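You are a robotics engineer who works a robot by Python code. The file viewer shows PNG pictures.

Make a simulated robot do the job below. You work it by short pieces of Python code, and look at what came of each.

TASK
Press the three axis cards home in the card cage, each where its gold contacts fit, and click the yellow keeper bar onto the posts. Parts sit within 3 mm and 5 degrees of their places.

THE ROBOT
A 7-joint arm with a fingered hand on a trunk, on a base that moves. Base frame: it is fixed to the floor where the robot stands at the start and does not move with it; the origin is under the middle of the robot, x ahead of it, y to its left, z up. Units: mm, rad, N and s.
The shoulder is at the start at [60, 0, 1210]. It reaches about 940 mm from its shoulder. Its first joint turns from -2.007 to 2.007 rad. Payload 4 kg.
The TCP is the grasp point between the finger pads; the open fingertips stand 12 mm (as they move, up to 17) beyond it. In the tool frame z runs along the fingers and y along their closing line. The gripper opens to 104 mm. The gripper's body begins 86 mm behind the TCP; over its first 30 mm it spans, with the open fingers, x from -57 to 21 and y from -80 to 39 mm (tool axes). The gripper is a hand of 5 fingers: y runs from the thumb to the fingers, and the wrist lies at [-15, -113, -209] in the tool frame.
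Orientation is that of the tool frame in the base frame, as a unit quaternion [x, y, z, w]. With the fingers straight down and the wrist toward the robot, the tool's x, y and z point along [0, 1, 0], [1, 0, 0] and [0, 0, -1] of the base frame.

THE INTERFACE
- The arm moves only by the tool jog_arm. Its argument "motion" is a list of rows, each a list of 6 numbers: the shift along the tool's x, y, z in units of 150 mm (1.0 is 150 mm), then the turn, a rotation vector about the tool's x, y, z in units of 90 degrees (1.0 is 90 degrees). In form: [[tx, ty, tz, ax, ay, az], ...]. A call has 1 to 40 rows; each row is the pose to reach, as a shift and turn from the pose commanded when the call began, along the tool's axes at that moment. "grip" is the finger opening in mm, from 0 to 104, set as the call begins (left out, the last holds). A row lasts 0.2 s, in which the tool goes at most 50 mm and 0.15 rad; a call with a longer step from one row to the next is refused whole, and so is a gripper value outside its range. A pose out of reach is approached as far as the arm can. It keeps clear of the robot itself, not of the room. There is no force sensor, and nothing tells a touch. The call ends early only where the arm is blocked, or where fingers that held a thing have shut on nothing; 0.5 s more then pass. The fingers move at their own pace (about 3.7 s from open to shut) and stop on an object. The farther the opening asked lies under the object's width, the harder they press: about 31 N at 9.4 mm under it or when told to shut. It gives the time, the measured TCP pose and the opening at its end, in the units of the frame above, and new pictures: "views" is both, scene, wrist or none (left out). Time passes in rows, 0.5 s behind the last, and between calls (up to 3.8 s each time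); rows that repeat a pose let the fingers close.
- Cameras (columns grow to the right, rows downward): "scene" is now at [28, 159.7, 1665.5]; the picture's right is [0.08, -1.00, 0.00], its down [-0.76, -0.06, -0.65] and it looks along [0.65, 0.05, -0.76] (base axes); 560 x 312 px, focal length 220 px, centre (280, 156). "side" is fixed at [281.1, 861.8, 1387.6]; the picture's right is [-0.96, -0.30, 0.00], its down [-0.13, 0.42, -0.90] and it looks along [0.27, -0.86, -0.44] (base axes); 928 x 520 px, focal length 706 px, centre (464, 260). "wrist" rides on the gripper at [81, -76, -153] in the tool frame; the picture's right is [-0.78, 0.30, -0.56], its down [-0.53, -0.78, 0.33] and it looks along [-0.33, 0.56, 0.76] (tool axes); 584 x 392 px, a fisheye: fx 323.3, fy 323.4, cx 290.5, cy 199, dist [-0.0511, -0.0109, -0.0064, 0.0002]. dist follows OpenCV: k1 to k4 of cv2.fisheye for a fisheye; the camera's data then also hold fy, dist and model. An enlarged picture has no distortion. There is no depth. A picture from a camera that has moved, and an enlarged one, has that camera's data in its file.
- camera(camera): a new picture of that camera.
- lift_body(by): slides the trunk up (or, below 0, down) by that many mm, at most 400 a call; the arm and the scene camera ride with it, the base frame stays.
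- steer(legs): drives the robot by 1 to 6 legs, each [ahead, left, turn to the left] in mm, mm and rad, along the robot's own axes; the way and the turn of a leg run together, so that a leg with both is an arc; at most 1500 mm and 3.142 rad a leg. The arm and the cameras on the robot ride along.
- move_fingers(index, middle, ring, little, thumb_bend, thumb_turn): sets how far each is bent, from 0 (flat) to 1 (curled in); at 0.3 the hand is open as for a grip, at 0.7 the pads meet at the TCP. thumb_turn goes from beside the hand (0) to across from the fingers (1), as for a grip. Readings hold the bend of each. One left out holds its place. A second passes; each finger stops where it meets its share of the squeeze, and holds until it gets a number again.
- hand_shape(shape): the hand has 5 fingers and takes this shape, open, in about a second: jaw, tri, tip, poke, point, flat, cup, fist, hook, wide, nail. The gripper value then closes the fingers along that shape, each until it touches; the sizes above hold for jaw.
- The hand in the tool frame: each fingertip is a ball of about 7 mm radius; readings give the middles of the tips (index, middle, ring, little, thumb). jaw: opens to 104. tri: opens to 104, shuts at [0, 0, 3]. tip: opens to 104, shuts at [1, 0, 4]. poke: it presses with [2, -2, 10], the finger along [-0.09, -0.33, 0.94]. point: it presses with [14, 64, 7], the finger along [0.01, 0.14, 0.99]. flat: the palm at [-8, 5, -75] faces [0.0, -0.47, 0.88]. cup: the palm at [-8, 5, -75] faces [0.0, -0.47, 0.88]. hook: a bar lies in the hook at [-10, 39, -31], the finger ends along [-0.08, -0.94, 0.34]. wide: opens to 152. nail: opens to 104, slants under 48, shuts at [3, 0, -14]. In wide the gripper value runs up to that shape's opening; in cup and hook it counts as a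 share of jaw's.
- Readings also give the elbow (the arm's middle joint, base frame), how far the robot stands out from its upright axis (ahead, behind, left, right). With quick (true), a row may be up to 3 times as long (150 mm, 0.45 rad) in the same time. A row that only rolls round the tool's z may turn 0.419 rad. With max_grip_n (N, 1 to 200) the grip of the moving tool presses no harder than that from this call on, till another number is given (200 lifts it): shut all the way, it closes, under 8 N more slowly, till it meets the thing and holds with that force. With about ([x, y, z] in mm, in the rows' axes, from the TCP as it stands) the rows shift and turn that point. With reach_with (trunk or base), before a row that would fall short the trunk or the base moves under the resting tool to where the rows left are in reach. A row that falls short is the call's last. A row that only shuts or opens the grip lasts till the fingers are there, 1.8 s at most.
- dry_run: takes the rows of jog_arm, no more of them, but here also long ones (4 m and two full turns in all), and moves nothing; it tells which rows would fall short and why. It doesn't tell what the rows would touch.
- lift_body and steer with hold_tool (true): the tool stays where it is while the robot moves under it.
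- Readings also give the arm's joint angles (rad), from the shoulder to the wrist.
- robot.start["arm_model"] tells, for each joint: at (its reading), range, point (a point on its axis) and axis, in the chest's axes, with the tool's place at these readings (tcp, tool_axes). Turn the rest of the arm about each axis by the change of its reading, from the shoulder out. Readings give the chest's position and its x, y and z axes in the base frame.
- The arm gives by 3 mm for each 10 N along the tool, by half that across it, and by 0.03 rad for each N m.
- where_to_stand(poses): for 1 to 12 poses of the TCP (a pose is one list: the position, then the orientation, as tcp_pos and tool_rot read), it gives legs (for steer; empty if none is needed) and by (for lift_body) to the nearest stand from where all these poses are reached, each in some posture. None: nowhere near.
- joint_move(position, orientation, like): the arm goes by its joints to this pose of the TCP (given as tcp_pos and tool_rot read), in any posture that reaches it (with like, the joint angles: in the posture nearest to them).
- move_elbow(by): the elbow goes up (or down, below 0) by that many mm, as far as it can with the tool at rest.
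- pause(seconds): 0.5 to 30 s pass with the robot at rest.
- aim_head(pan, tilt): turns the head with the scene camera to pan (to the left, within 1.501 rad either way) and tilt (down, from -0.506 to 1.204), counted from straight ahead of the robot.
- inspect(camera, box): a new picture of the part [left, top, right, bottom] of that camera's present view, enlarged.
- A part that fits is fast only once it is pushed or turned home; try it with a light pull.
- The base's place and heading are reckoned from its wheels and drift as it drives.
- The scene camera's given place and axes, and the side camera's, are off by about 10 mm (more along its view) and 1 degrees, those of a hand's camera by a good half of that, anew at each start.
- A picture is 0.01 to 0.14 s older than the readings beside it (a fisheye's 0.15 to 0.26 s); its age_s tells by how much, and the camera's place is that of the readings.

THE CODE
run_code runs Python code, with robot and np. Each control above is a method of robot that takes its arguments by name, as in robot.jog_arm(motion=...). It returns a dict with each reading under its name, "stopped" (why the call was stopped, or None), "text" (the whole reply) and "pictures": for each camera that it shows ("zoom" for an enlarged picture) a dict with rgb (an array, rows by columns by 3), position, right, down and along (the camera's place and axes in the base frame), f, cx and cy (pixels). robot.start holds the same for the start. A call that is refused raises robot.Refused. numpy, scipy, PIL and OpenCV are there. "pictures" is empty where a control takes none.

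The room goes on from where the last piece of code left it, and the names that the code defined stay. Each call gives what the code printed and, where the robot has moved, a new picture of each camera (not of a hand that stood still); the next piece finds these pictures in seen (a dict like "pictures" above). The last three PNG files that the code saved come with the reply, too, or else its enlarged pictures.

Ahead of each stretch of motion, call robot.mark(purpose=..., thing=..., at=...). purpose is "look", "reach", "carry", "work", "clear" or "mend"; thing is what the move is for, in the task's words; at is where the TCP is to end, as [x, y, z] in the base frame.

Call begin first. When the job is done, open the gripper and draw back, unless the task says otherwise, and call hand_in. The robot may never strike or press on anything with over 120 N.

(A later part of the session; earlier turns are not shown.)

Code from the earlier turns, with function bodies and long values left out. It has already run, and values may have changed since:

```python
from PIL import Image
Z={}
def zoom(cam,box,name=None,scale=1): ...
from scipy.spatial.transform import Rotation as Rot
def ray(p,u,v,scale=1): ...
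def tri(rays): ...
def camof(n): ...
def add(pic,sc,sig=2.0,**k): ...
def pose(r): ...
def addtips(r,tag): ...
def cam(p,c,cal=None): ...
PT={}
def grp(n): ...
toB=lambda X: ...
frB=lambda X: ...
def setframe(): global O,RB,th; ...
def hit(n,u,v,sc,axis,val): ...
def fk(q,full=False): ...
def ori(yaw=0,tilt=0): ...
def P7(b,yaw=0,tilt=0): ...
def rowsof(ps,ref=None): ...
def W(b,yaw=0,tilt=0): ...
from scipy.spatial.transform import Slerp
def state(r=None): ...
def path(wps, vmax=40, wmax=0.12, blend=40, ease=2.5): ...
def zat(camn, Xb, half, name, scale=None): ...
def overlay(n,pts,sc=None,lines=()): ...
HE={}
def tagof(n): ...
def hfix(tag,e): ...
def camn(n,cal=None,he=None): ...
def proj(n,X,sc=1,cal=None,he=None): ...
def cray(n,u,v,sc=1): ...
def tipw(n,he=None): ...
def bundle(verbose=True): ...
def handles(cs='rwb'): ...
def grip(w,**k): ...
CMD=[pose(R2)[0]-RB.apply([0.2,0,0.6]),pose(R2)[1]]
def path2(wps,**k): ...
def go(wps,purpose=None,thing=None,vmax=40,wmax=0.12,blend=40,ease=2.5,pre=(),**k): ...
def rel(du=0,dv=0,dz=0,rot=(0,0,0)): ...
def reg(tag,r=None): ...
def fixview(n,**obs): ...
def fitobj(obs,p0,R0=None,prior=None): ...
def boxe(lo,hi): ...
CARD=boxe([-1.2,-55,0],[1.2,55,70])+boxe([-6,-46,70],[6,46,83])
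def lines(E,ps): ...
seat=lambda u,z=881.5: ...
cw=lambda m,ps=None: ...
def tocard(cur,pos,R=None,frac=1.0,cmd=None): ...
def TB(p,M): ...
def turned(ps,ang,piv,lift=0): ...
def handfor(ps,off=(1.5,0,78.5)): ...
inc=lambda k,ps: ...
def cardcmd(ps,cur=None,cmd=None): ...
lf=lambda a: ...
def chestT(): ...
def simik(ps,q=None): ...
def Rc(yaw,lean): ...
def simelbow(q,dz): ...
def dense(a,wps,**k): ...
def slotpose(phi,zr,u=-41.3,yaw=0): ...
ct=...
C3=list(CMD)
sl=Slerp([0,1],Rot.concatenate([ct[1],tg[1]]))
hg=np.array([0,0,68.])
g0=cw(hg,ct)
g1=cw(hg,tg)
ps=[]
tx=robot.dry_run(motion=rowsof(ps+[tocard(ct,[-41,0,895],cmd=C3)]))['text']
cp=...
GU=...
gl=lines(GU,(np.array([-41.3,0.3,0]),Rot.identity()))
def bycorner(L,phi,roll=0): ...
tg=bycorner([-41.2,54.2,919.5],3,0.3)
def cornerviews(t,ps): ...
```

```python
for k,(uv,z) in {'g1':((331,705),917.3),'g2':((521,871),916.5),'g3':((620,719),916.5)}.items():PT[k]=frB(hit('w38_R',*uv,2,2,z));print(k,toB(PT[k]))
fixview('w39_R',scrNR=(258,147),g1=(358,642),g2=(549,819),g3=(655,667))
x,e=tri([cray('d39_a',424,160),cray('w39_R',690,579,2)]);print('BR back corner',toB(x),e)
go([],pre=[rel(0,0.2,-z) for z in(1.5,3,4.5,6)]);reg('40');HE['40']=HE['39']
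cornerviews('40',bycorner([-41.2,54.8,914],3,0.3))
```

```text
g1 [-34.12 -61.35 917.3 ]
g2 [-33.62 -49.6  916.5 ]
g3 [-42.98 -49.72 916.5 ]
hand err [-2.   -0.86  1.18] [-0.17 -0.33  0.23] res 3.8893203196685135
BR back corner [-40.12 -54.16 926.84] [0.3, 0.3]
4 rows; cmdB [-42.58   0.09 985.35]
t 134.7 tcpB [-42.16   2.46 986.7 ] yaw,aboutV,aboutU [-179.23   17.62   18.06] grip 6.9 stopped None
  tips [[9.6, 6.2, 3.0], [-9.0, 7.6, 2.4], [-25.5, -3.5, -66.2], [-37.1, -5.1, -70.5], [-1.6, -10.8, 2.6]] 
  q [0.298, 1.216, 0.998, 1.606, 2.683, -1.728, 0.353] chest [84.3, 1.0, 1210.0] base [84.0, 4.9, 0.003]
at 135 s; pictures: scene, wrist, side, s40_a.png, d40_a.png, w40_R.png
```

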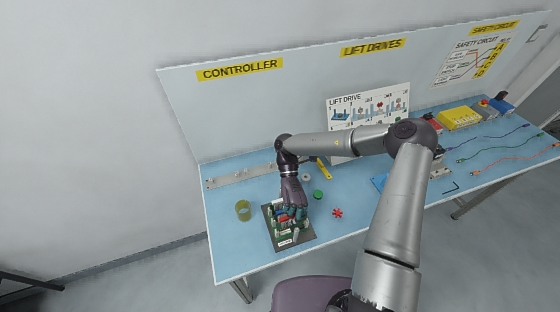

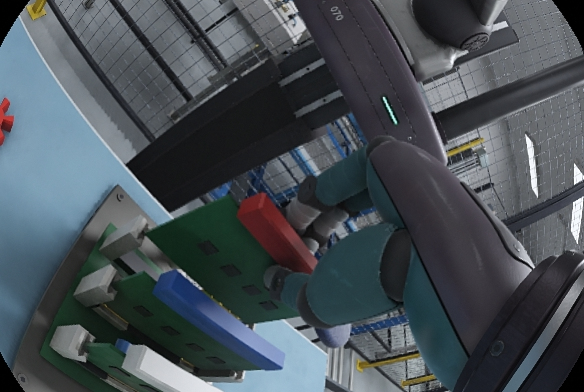

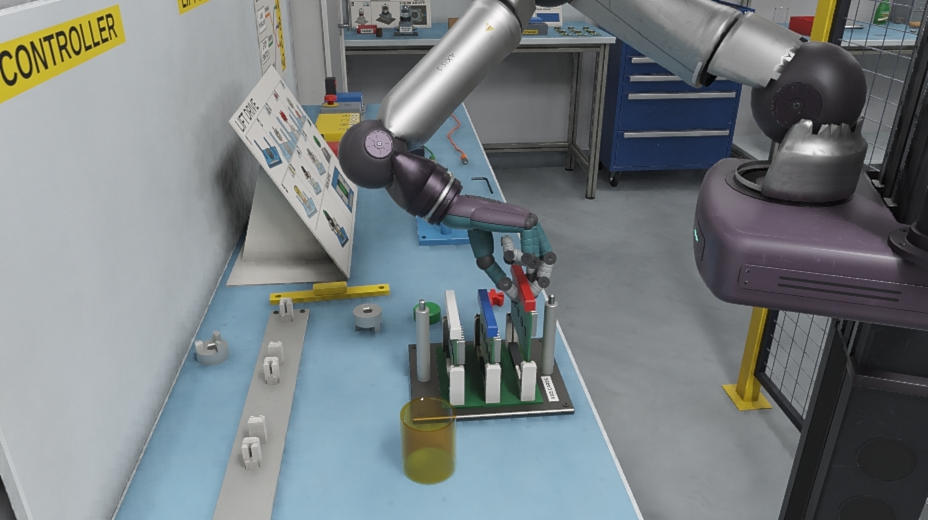

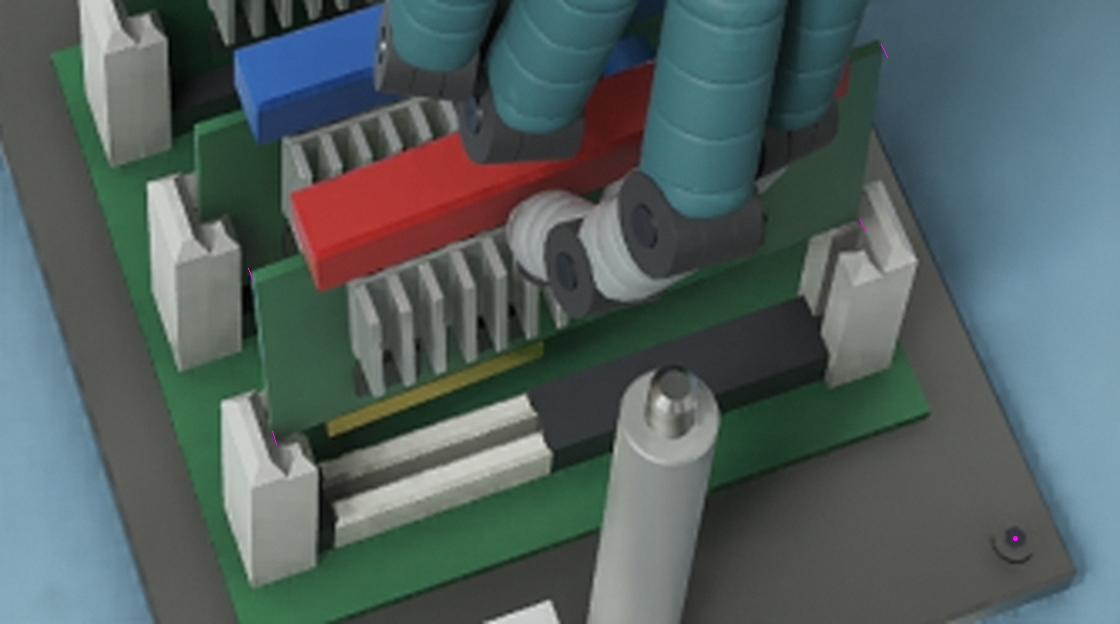

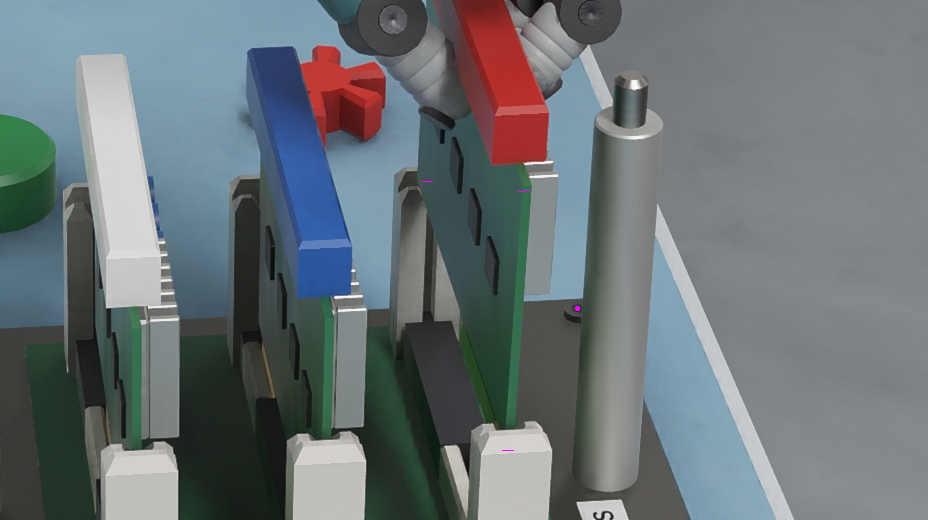

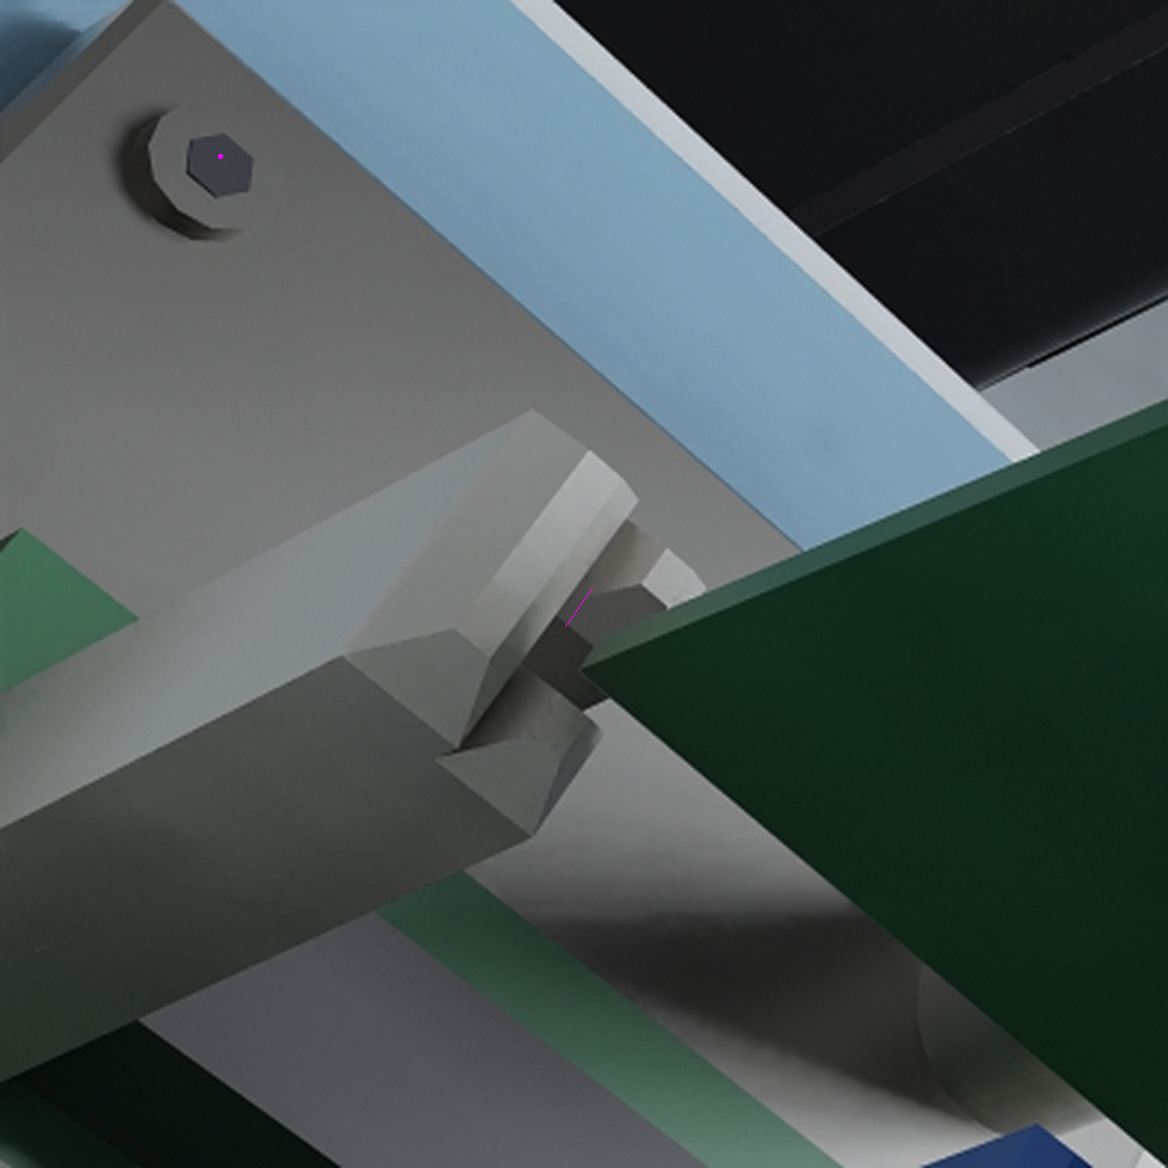

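```python
fixview('w40_R',scrNR=(220,165),g1=(342,656),g2=(532,837))
x,e=tri([cray('d40_a',418,182),cray('w40_R',579,670,2)]);print('BR back corner',toB(x),e)
cp=fitobj([('d40_a',[1.2,-55,0],(418,182)),('d40_a',[-1.2,55,70],(530,189)),('d40_a',[-6,46,70],(546,160)),('d40_a',[6,46,70],(493,164)),('d40_a',[-6,46,83],(549,111)),('d40_a',[6,46,83],(495,113)),
('s40_a',[-1.2,55,70],(255,281)),('s40_a',[-1.2,-55,70],(882,50)),('s40_a',[-6,46,70],(319,291)),('s40_a',[6,46,83],(291,193)),('w40_R',[1.2,-55,0],(579,670))],[-42,0,918])
for m in([0,55,0],[0,-55,0]):print(m,cw(m,cp))
zat('scene',[-41,50,920],35,'s40_L');zat('side',[-41,55,925],35,'d40_L');zat('wrist',[-42,-10,945],80,'w40_a')
```

```text
hand err [-2.13 -1.15  2.03] [-0.16 -0.36  0.26] res 4.112434739392484
BR back corner [-38.56 -53.7  920.68] [0.1, 0.1]
pos [-41.01   1.24 918.19] rot(u,v,z) [-2.32  0.29  1.  ] res [1.4 4.9 0.9 0.2 1.4 0.6 3.  0.4 3.6 4.5 1.5]
[0, 55, 0] [-41.98  56.19 915.97]
[0, -55, 0] [-40.04 -53.7  920.42]
at 135 s; pictures: s40_L.png, d40_L.png, w40_a.png
```

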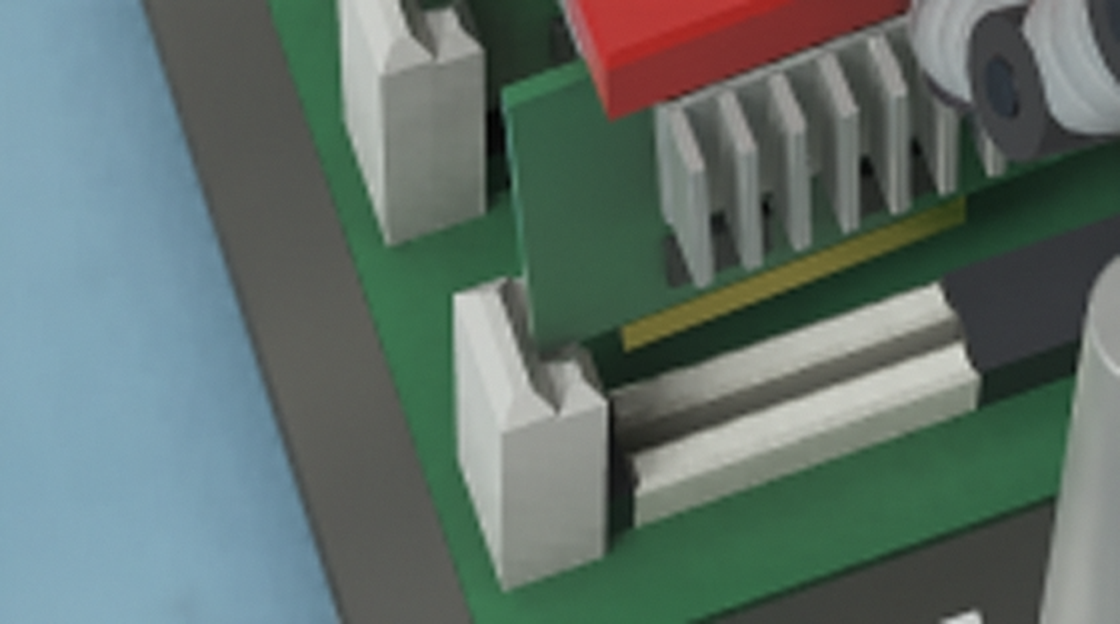

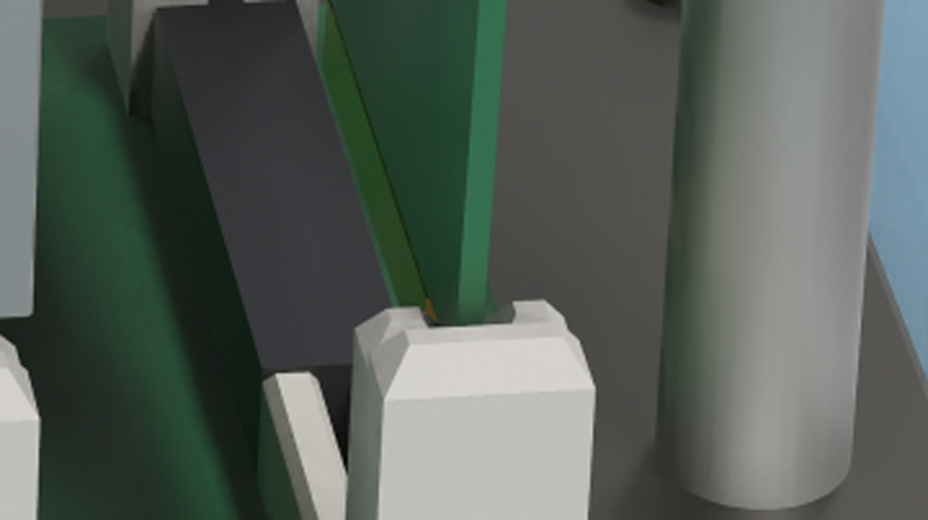

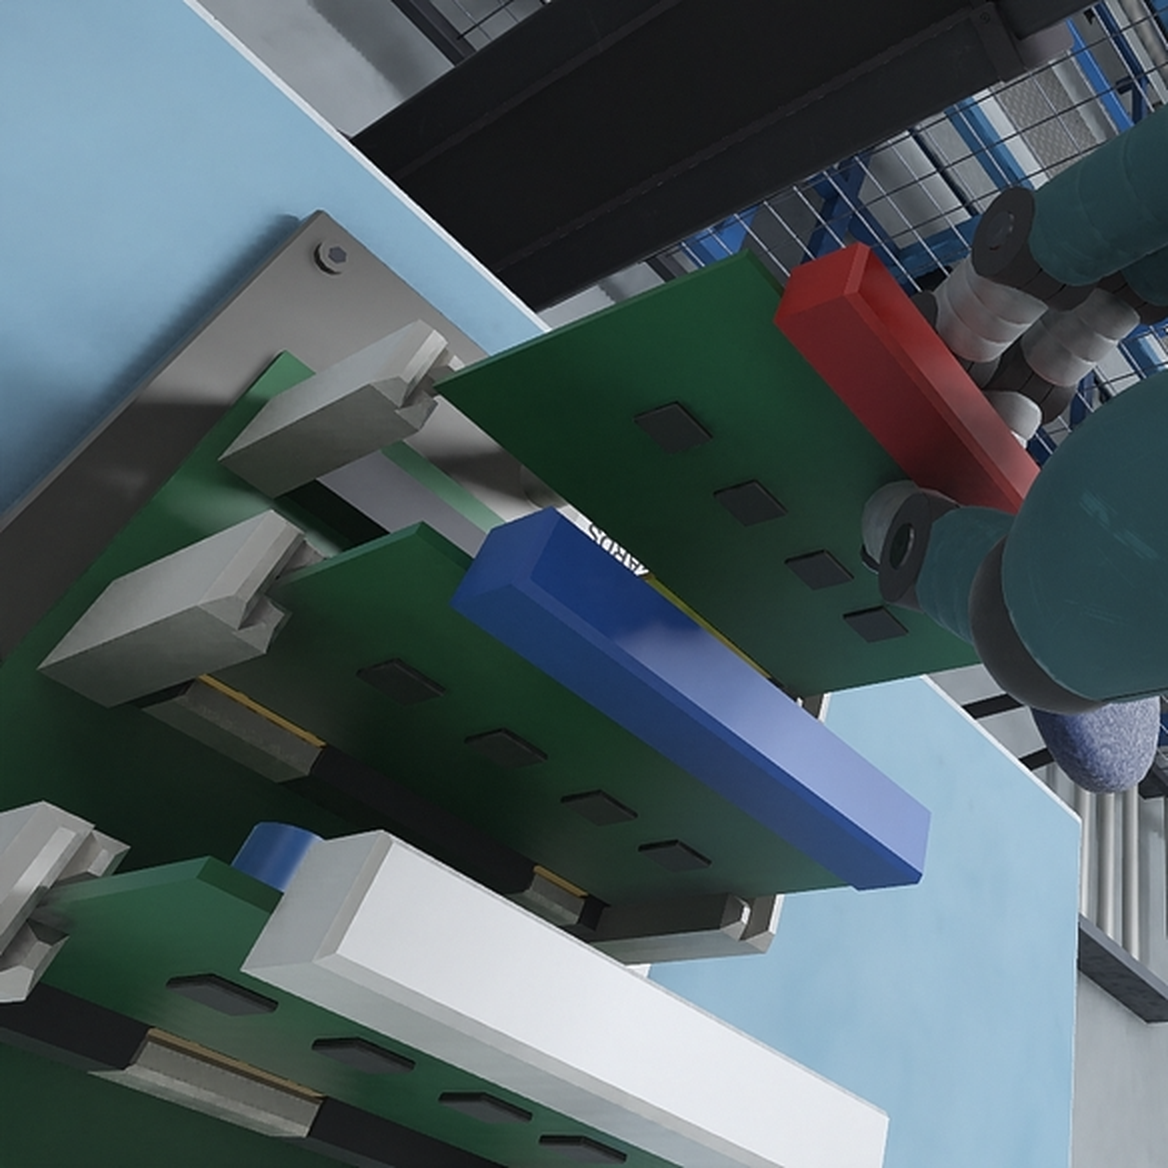

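```python
C4=list(CMD)
ps=[tocard(cp,*bycorner(L,phi,0.2),cmd=C4) for L,phi in(([-41.4,55.3,916.3],2.5),([-41.3,55.2,915.5],2.4),([-41.3,55.2,914.5],2.1),([-41.3,55.2,913.3],1.8),([-41.3,55.2,912.3],1.6))]
go([],pre=ps);reg('41');HE['41']=HE['40']
cornerviews('41',bycorner([-41.3,55.2,912.3],1.6,0.2))
```

```text
5 rows; cmdB [-43.02  -1.75 980.97]
t 136.0 tcpB [-41.58   1.78 982.9 ] yaw,aboutV,aboutU [179.88  17.42  18.52] grip 6.9 stopped None
  tips [[9.6, 6.2, 3.0], [-9.0, 7.6, 2.4], [-25.5, -3.5, -66.2], [-37.1, -5.1, -70.5], [-1.6, -10.5, 2.2]] 
  q [0.307, 1.223, 0.993, 1.606, 2.684, -1.717, 0.353] chest [84.2, 1.5, 1209.5] base [84.0, 4.9, 0.003]
at 136 s; pictures: scene, wrist, side, s41_a.png, d41_a.png, w41_R.png
```

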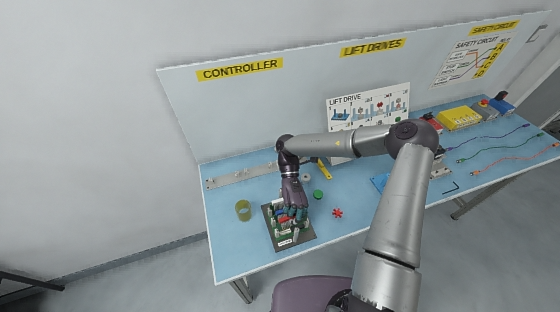

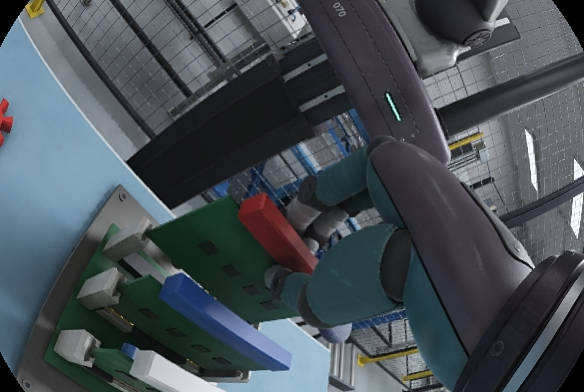

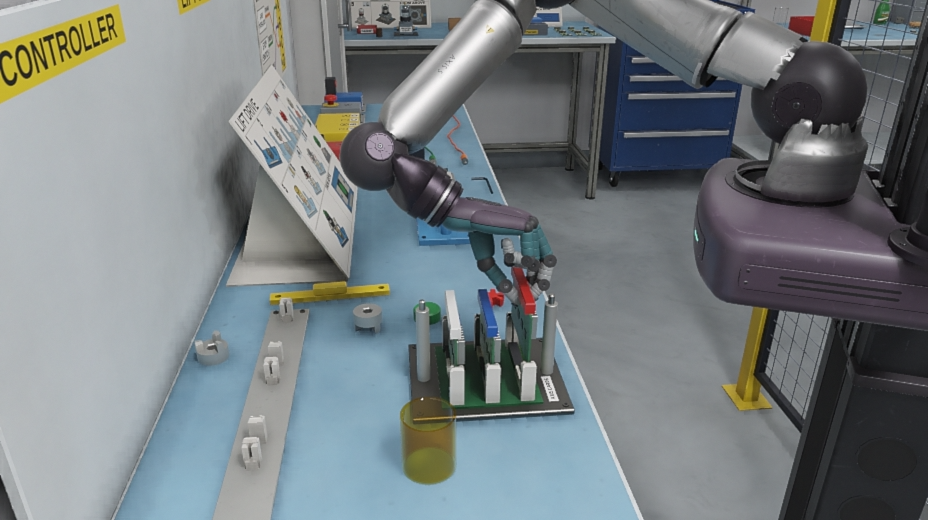

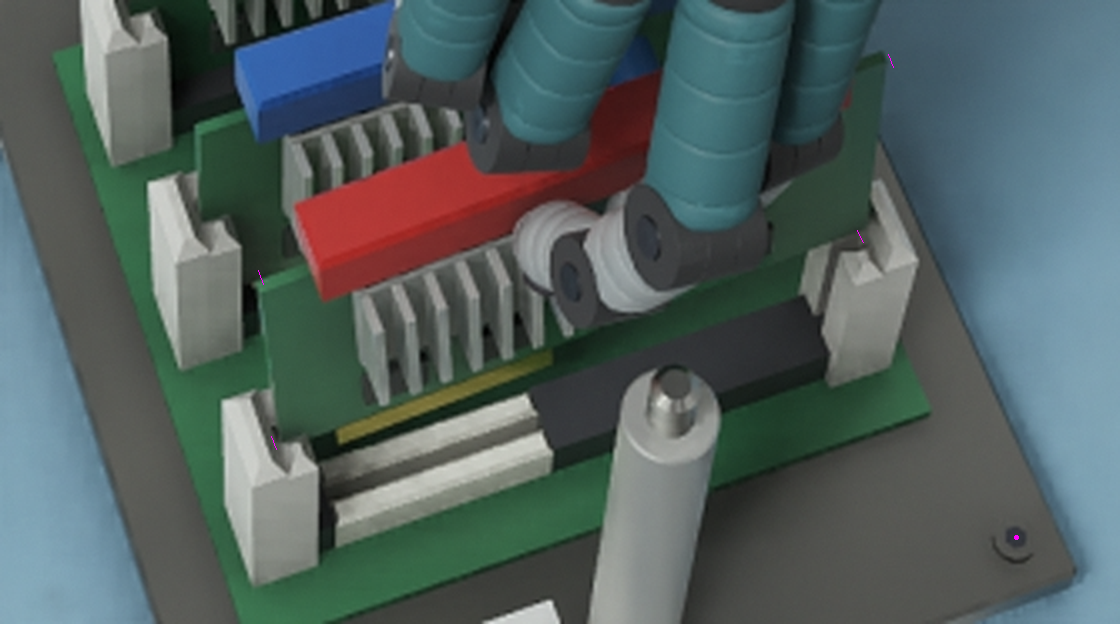

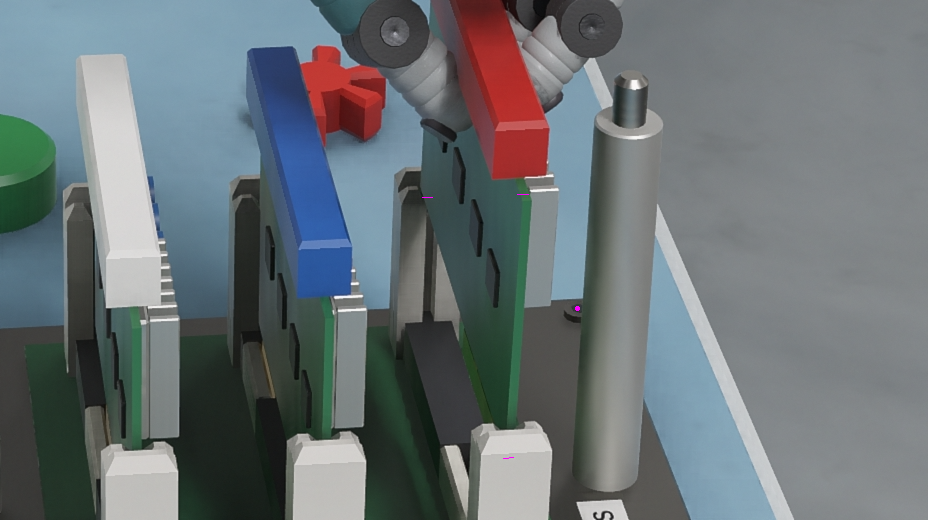

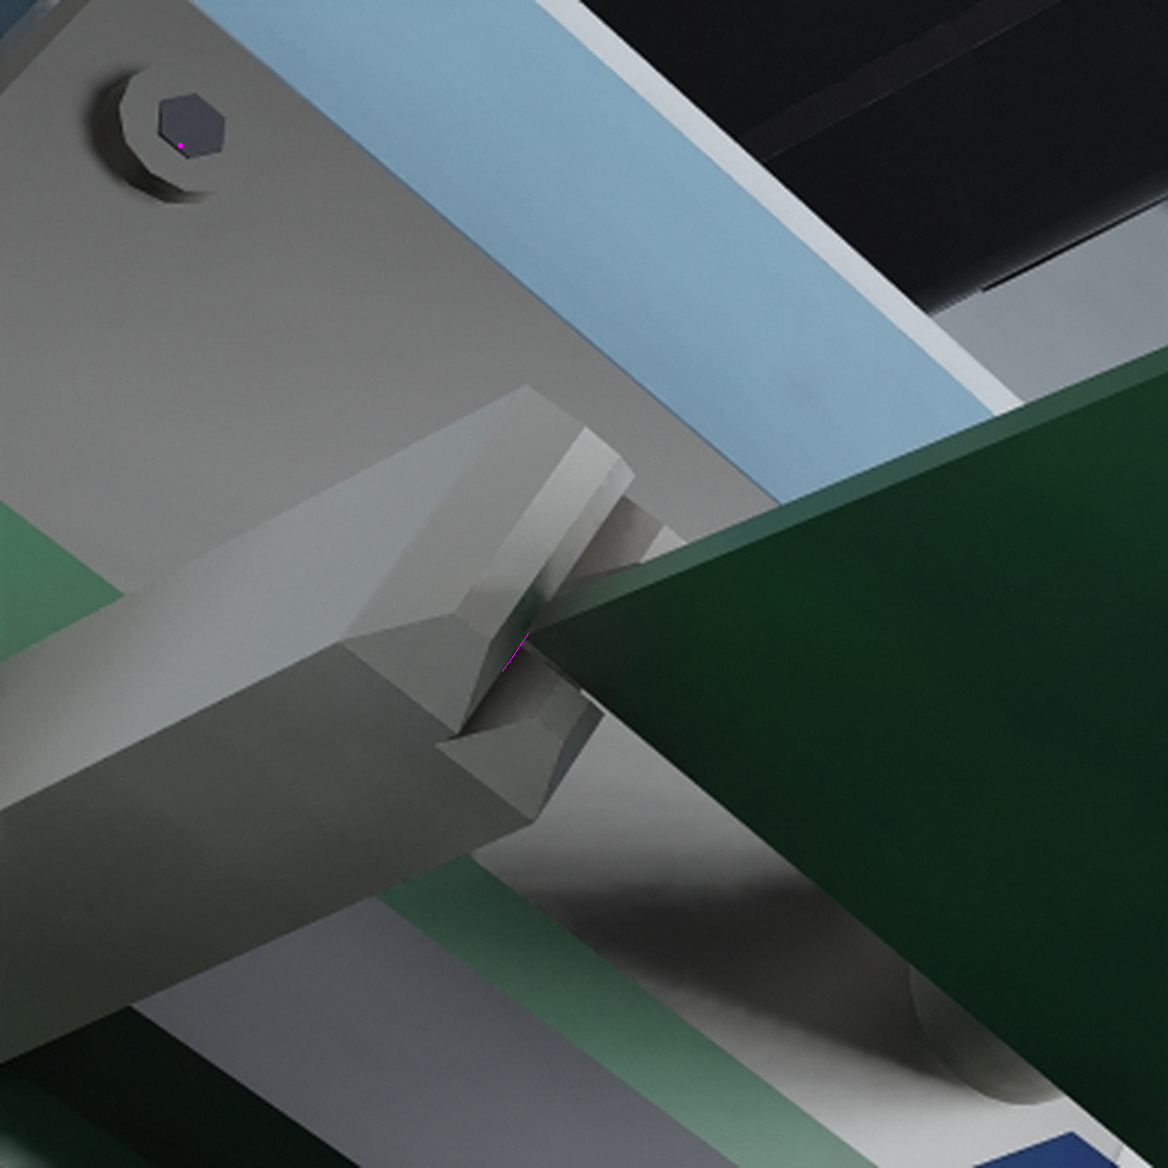

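```python
fixview('w41_R',scrNR=(191,126),g1=(341,641),g2=(535,822))
cp=fitobj([('d41_a',[1.2,-55,0],(421,184)),('d41_a',[-1.2,55,70],(530,204)),('d41_a',[-6,46,70],(547,176)),('d41_a',[6,46,70],(494,179)),('d41_a',[-6,46,83],(550,127)),('d41_a',[6,46,83],(496,129)),
('s41_a',[-1.2,55,70],(261,290)),('s41_a',[-1.2,-55,70],(888,60)),('s41_a',[-6,46,70],(323,301)),('s41_a',[6,46,83],(294,205)),('s41_a',[-1.2,-55,0],(869,229)),('w41_R',[1.2,-55,0],(529,635))],[-42,0,918])
for m in([0,55,0],[0,-55,0]):print(m,cw(m,cp))
```

```text
hand err [-1.69 -0.5   1.59] [-0.18 -0.49  0.33] res 5.2112180790190905
pos [-40.92  -0.54 915.2 ] rot(u,v,z) [-3.49 -0.36  0.53] res [1.5 4.2 0.4 0.9 1.3 0.7 4.7 1.5 3.7 4.2 2.3 1.9]
[0, 55, 0] [-41.41  54.36 911.85]
[0, -55, 0] [-40.43 -55.43 918.55]
at 136 s; pictures: none, as the robot has not moved
```

```python
C5=list(CMD)
ps=[tocard(cp,*bycorner(L,phi,0),cmd=C5) for L,phi in(([-41.4,55.4,912.8],3.5),([-41.4,56.2,913],3.3),([-41.4,56.2,912.6],2.7),([-41.4,56.2,912.2],2),([-41.4,56.1,911.6],1.4),([-41.4,56.0,911],1.0))]
go([],pre=ps);reg('42');HE['42']=HE['41']
cornerviews('42',bycorner([-41.4,55.4,910.5],1.0,0))
```

```text
6 rows; cmdB [-43.12  -3.04 977.62]
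t 137.6 tcpB [-41.34  -0.71 978.6 ] yaw,aboutV,aboutU [179.64  17.22  20.8 ] grip 6.9 stopped None
  tips [[9.6, 6.2, 3.0], [-9.5, 6.7, 1.6], [-25.5, -3.5, -66.2], [-37.1, -5.1, -70.5], [-1.0, -10.8, 3.1]] 
  q [0.328, 1.241, 0.995, 1.599, 2.684, -1.716, 0.319] chest [84.4, 1.1, 1209.4] base [84.0, 4.9, 0.003]
at 138 s; pictures: scene, wrist, side, s42_a.png, d42_a.png, w42_R.png
```

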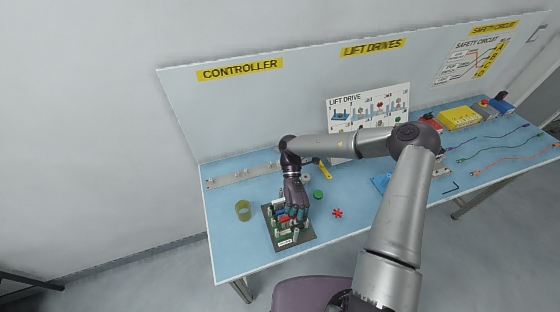

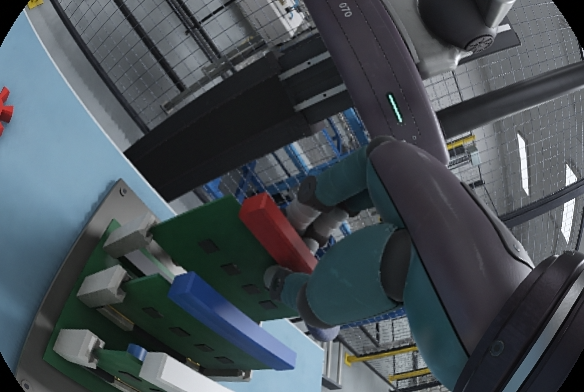

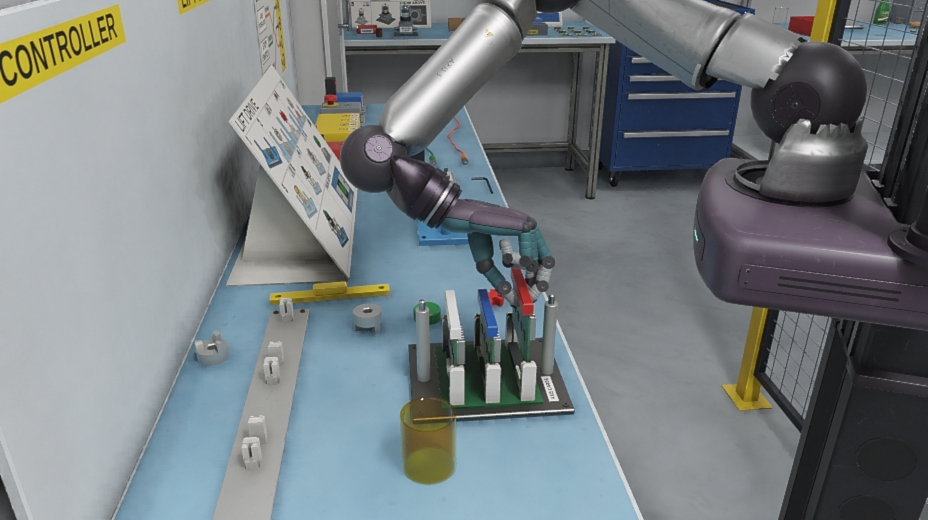

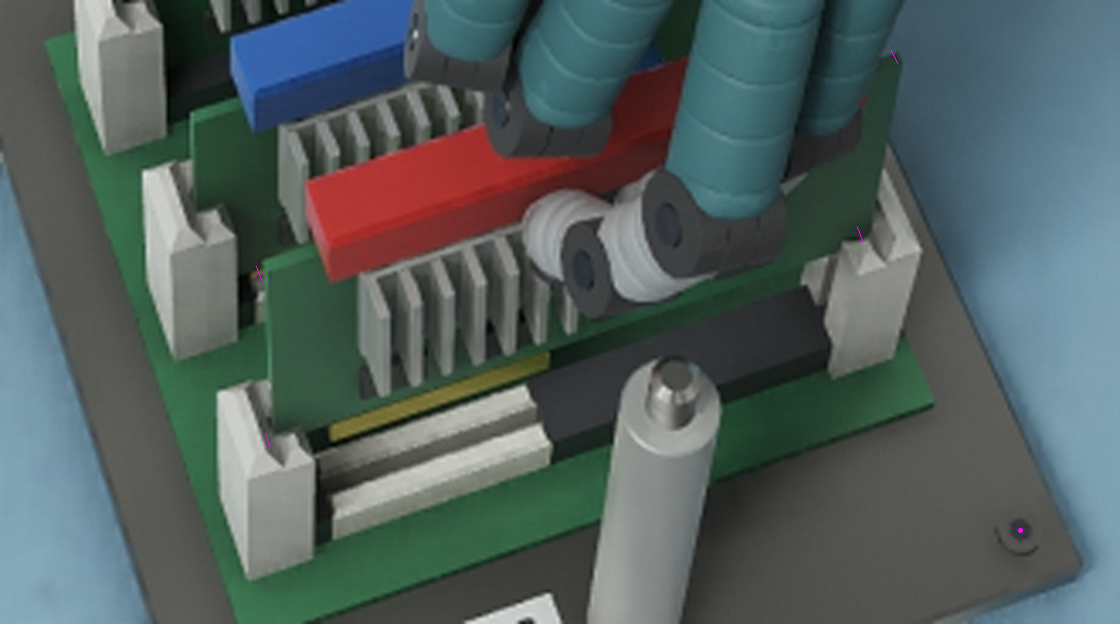

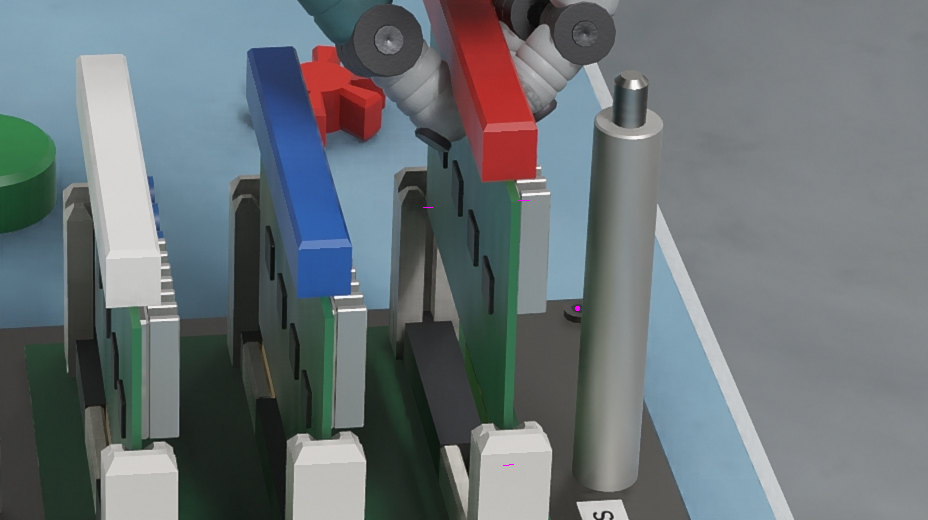

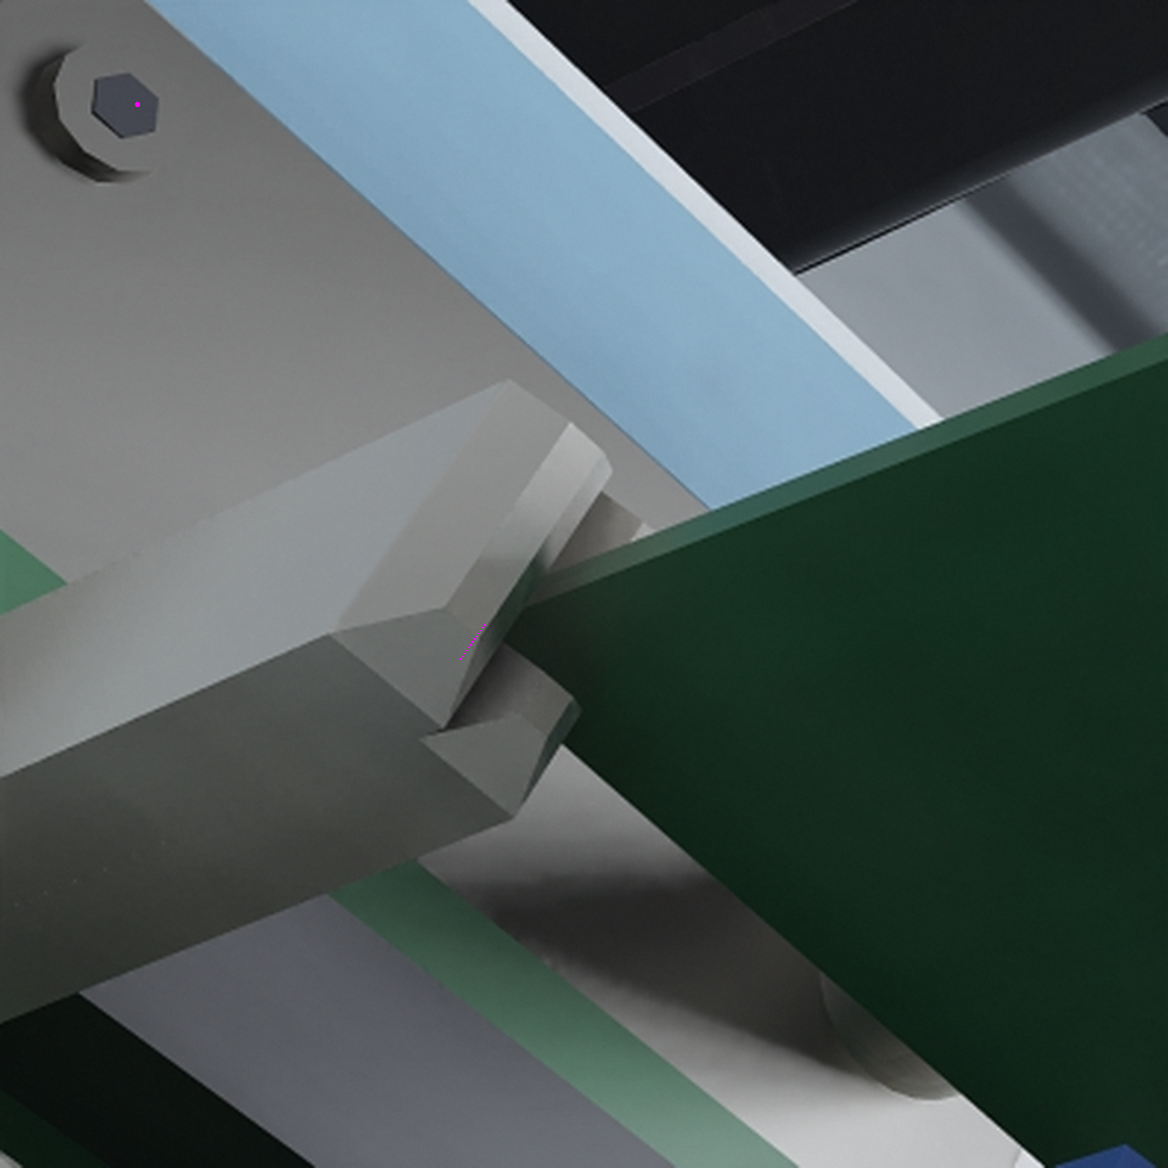

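```python
import inspect as _i
state()
```

```text
t 137.6 tcpB [-41.34  -0.71 978.6 ] yaw,aboutV,aboutU [179.64  17.22  20.8 ] grip 6.9 stopped None
  tips [[9.6, 6.2, 3.0], [-9.5, 6.7, 1.6], [-25.5, -3.5, -66.2], [-37.1, -5.1, -70.5], [-1.0, -10.8, 3.1]] 
  q [0.328, 1.241, 0.995, 1.599, 2.684, -1.716, 0.319] chest [84.4, 1.1, 1209.4] base [84.0, 4.9, 0.003]
at 138 s; pictures: none, as the robot has not moved
```

```python
zat('scene',[-41,0,930],110,'s43_a');zat('side',[-41,0,940],130,'d43_a')
p=robot.camera(camera='wrist')['pictures']['wrist'];Image.fromarray(p['rgb']).resize((1168,784),Image.LANCZOS).save('w43.png')
```

```text
at 138 s; pictures: s43_a.png, d43_a.png, w43.png
```

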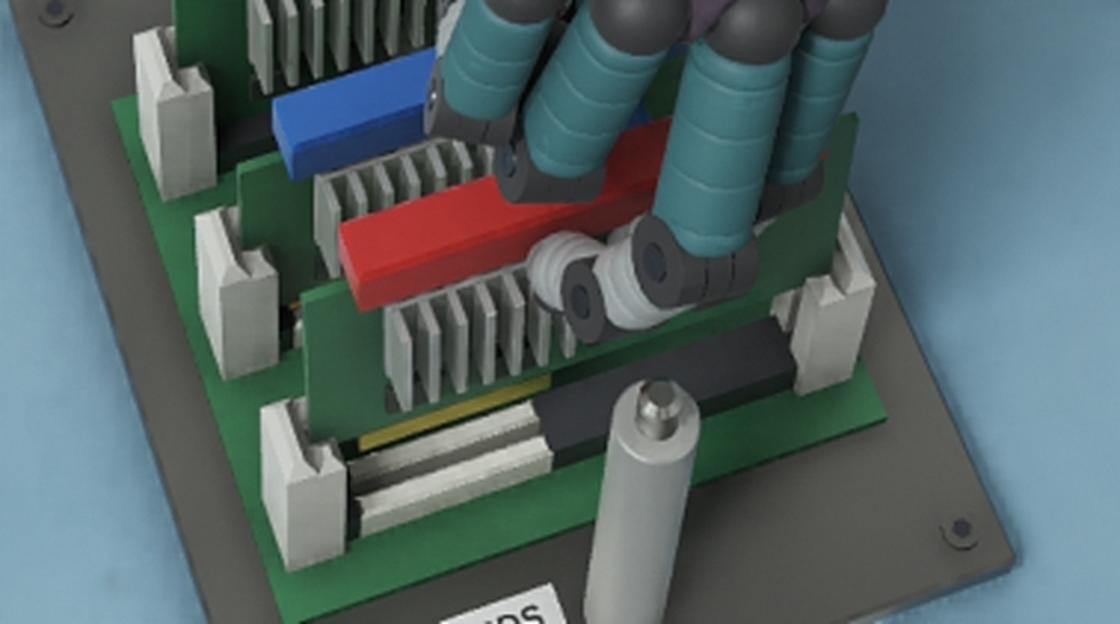

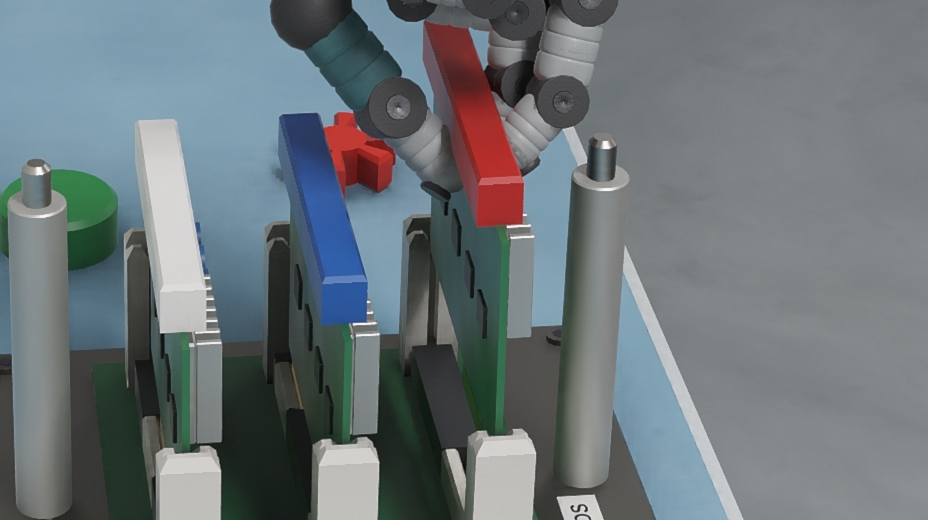

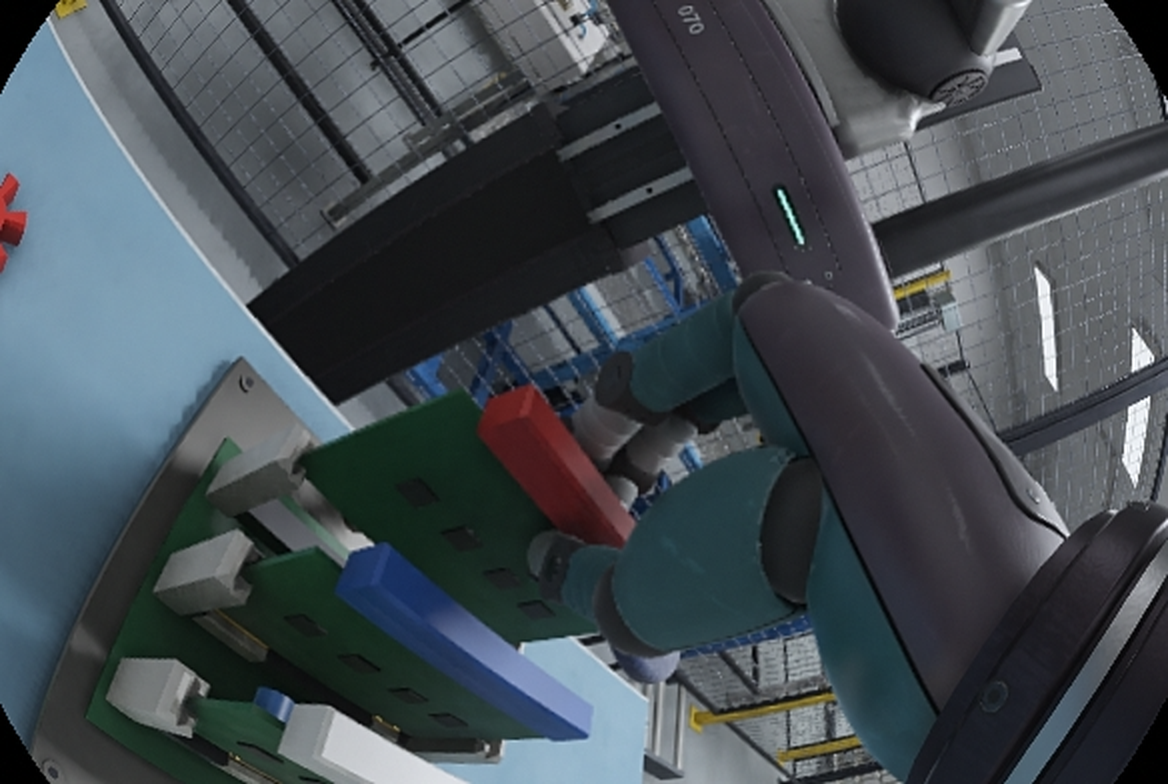

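```python
r=go([],'carry','red axis card',pre=[rel(-1.3*min(1,z/6),0.8*min(1,z/6),-z) for z in(1,3,6,9,11.5,13)])
reg('44')
zat('scene',[-41,0,930],110,'s44_a');zat('side',[-41,0,940],130,'d44_a');zat('wrist',[-41,-20,940],70,'w44_a')
```

```text
6 rows; cmdB [-44.42  -2.24 964.62]
t 139.1 tcpB [-43.23  -0.56 964.8 ] yaw,aboutV,aboutU [179.43  17.22  21.09] grip 6.9 stopped None
  tips [[9.6, 6.2, 3.0], [-9.5, 6.7, 1.6], [-25.5, -3.5, -66.2], [-37.1, -5.1, -70.5], [0.0, -10.9, 2.8]] 
  q [0.323, 1.264, 0.979, 1.597, 2.667, -1.696, 0.312] chest [84.4, 1.2, 1209.4] base [84.0, 4.9, 0.003]
at 139 s; pictures: scene, wrist, side, s44_a.png, d44_a.png, w44_a.png
```

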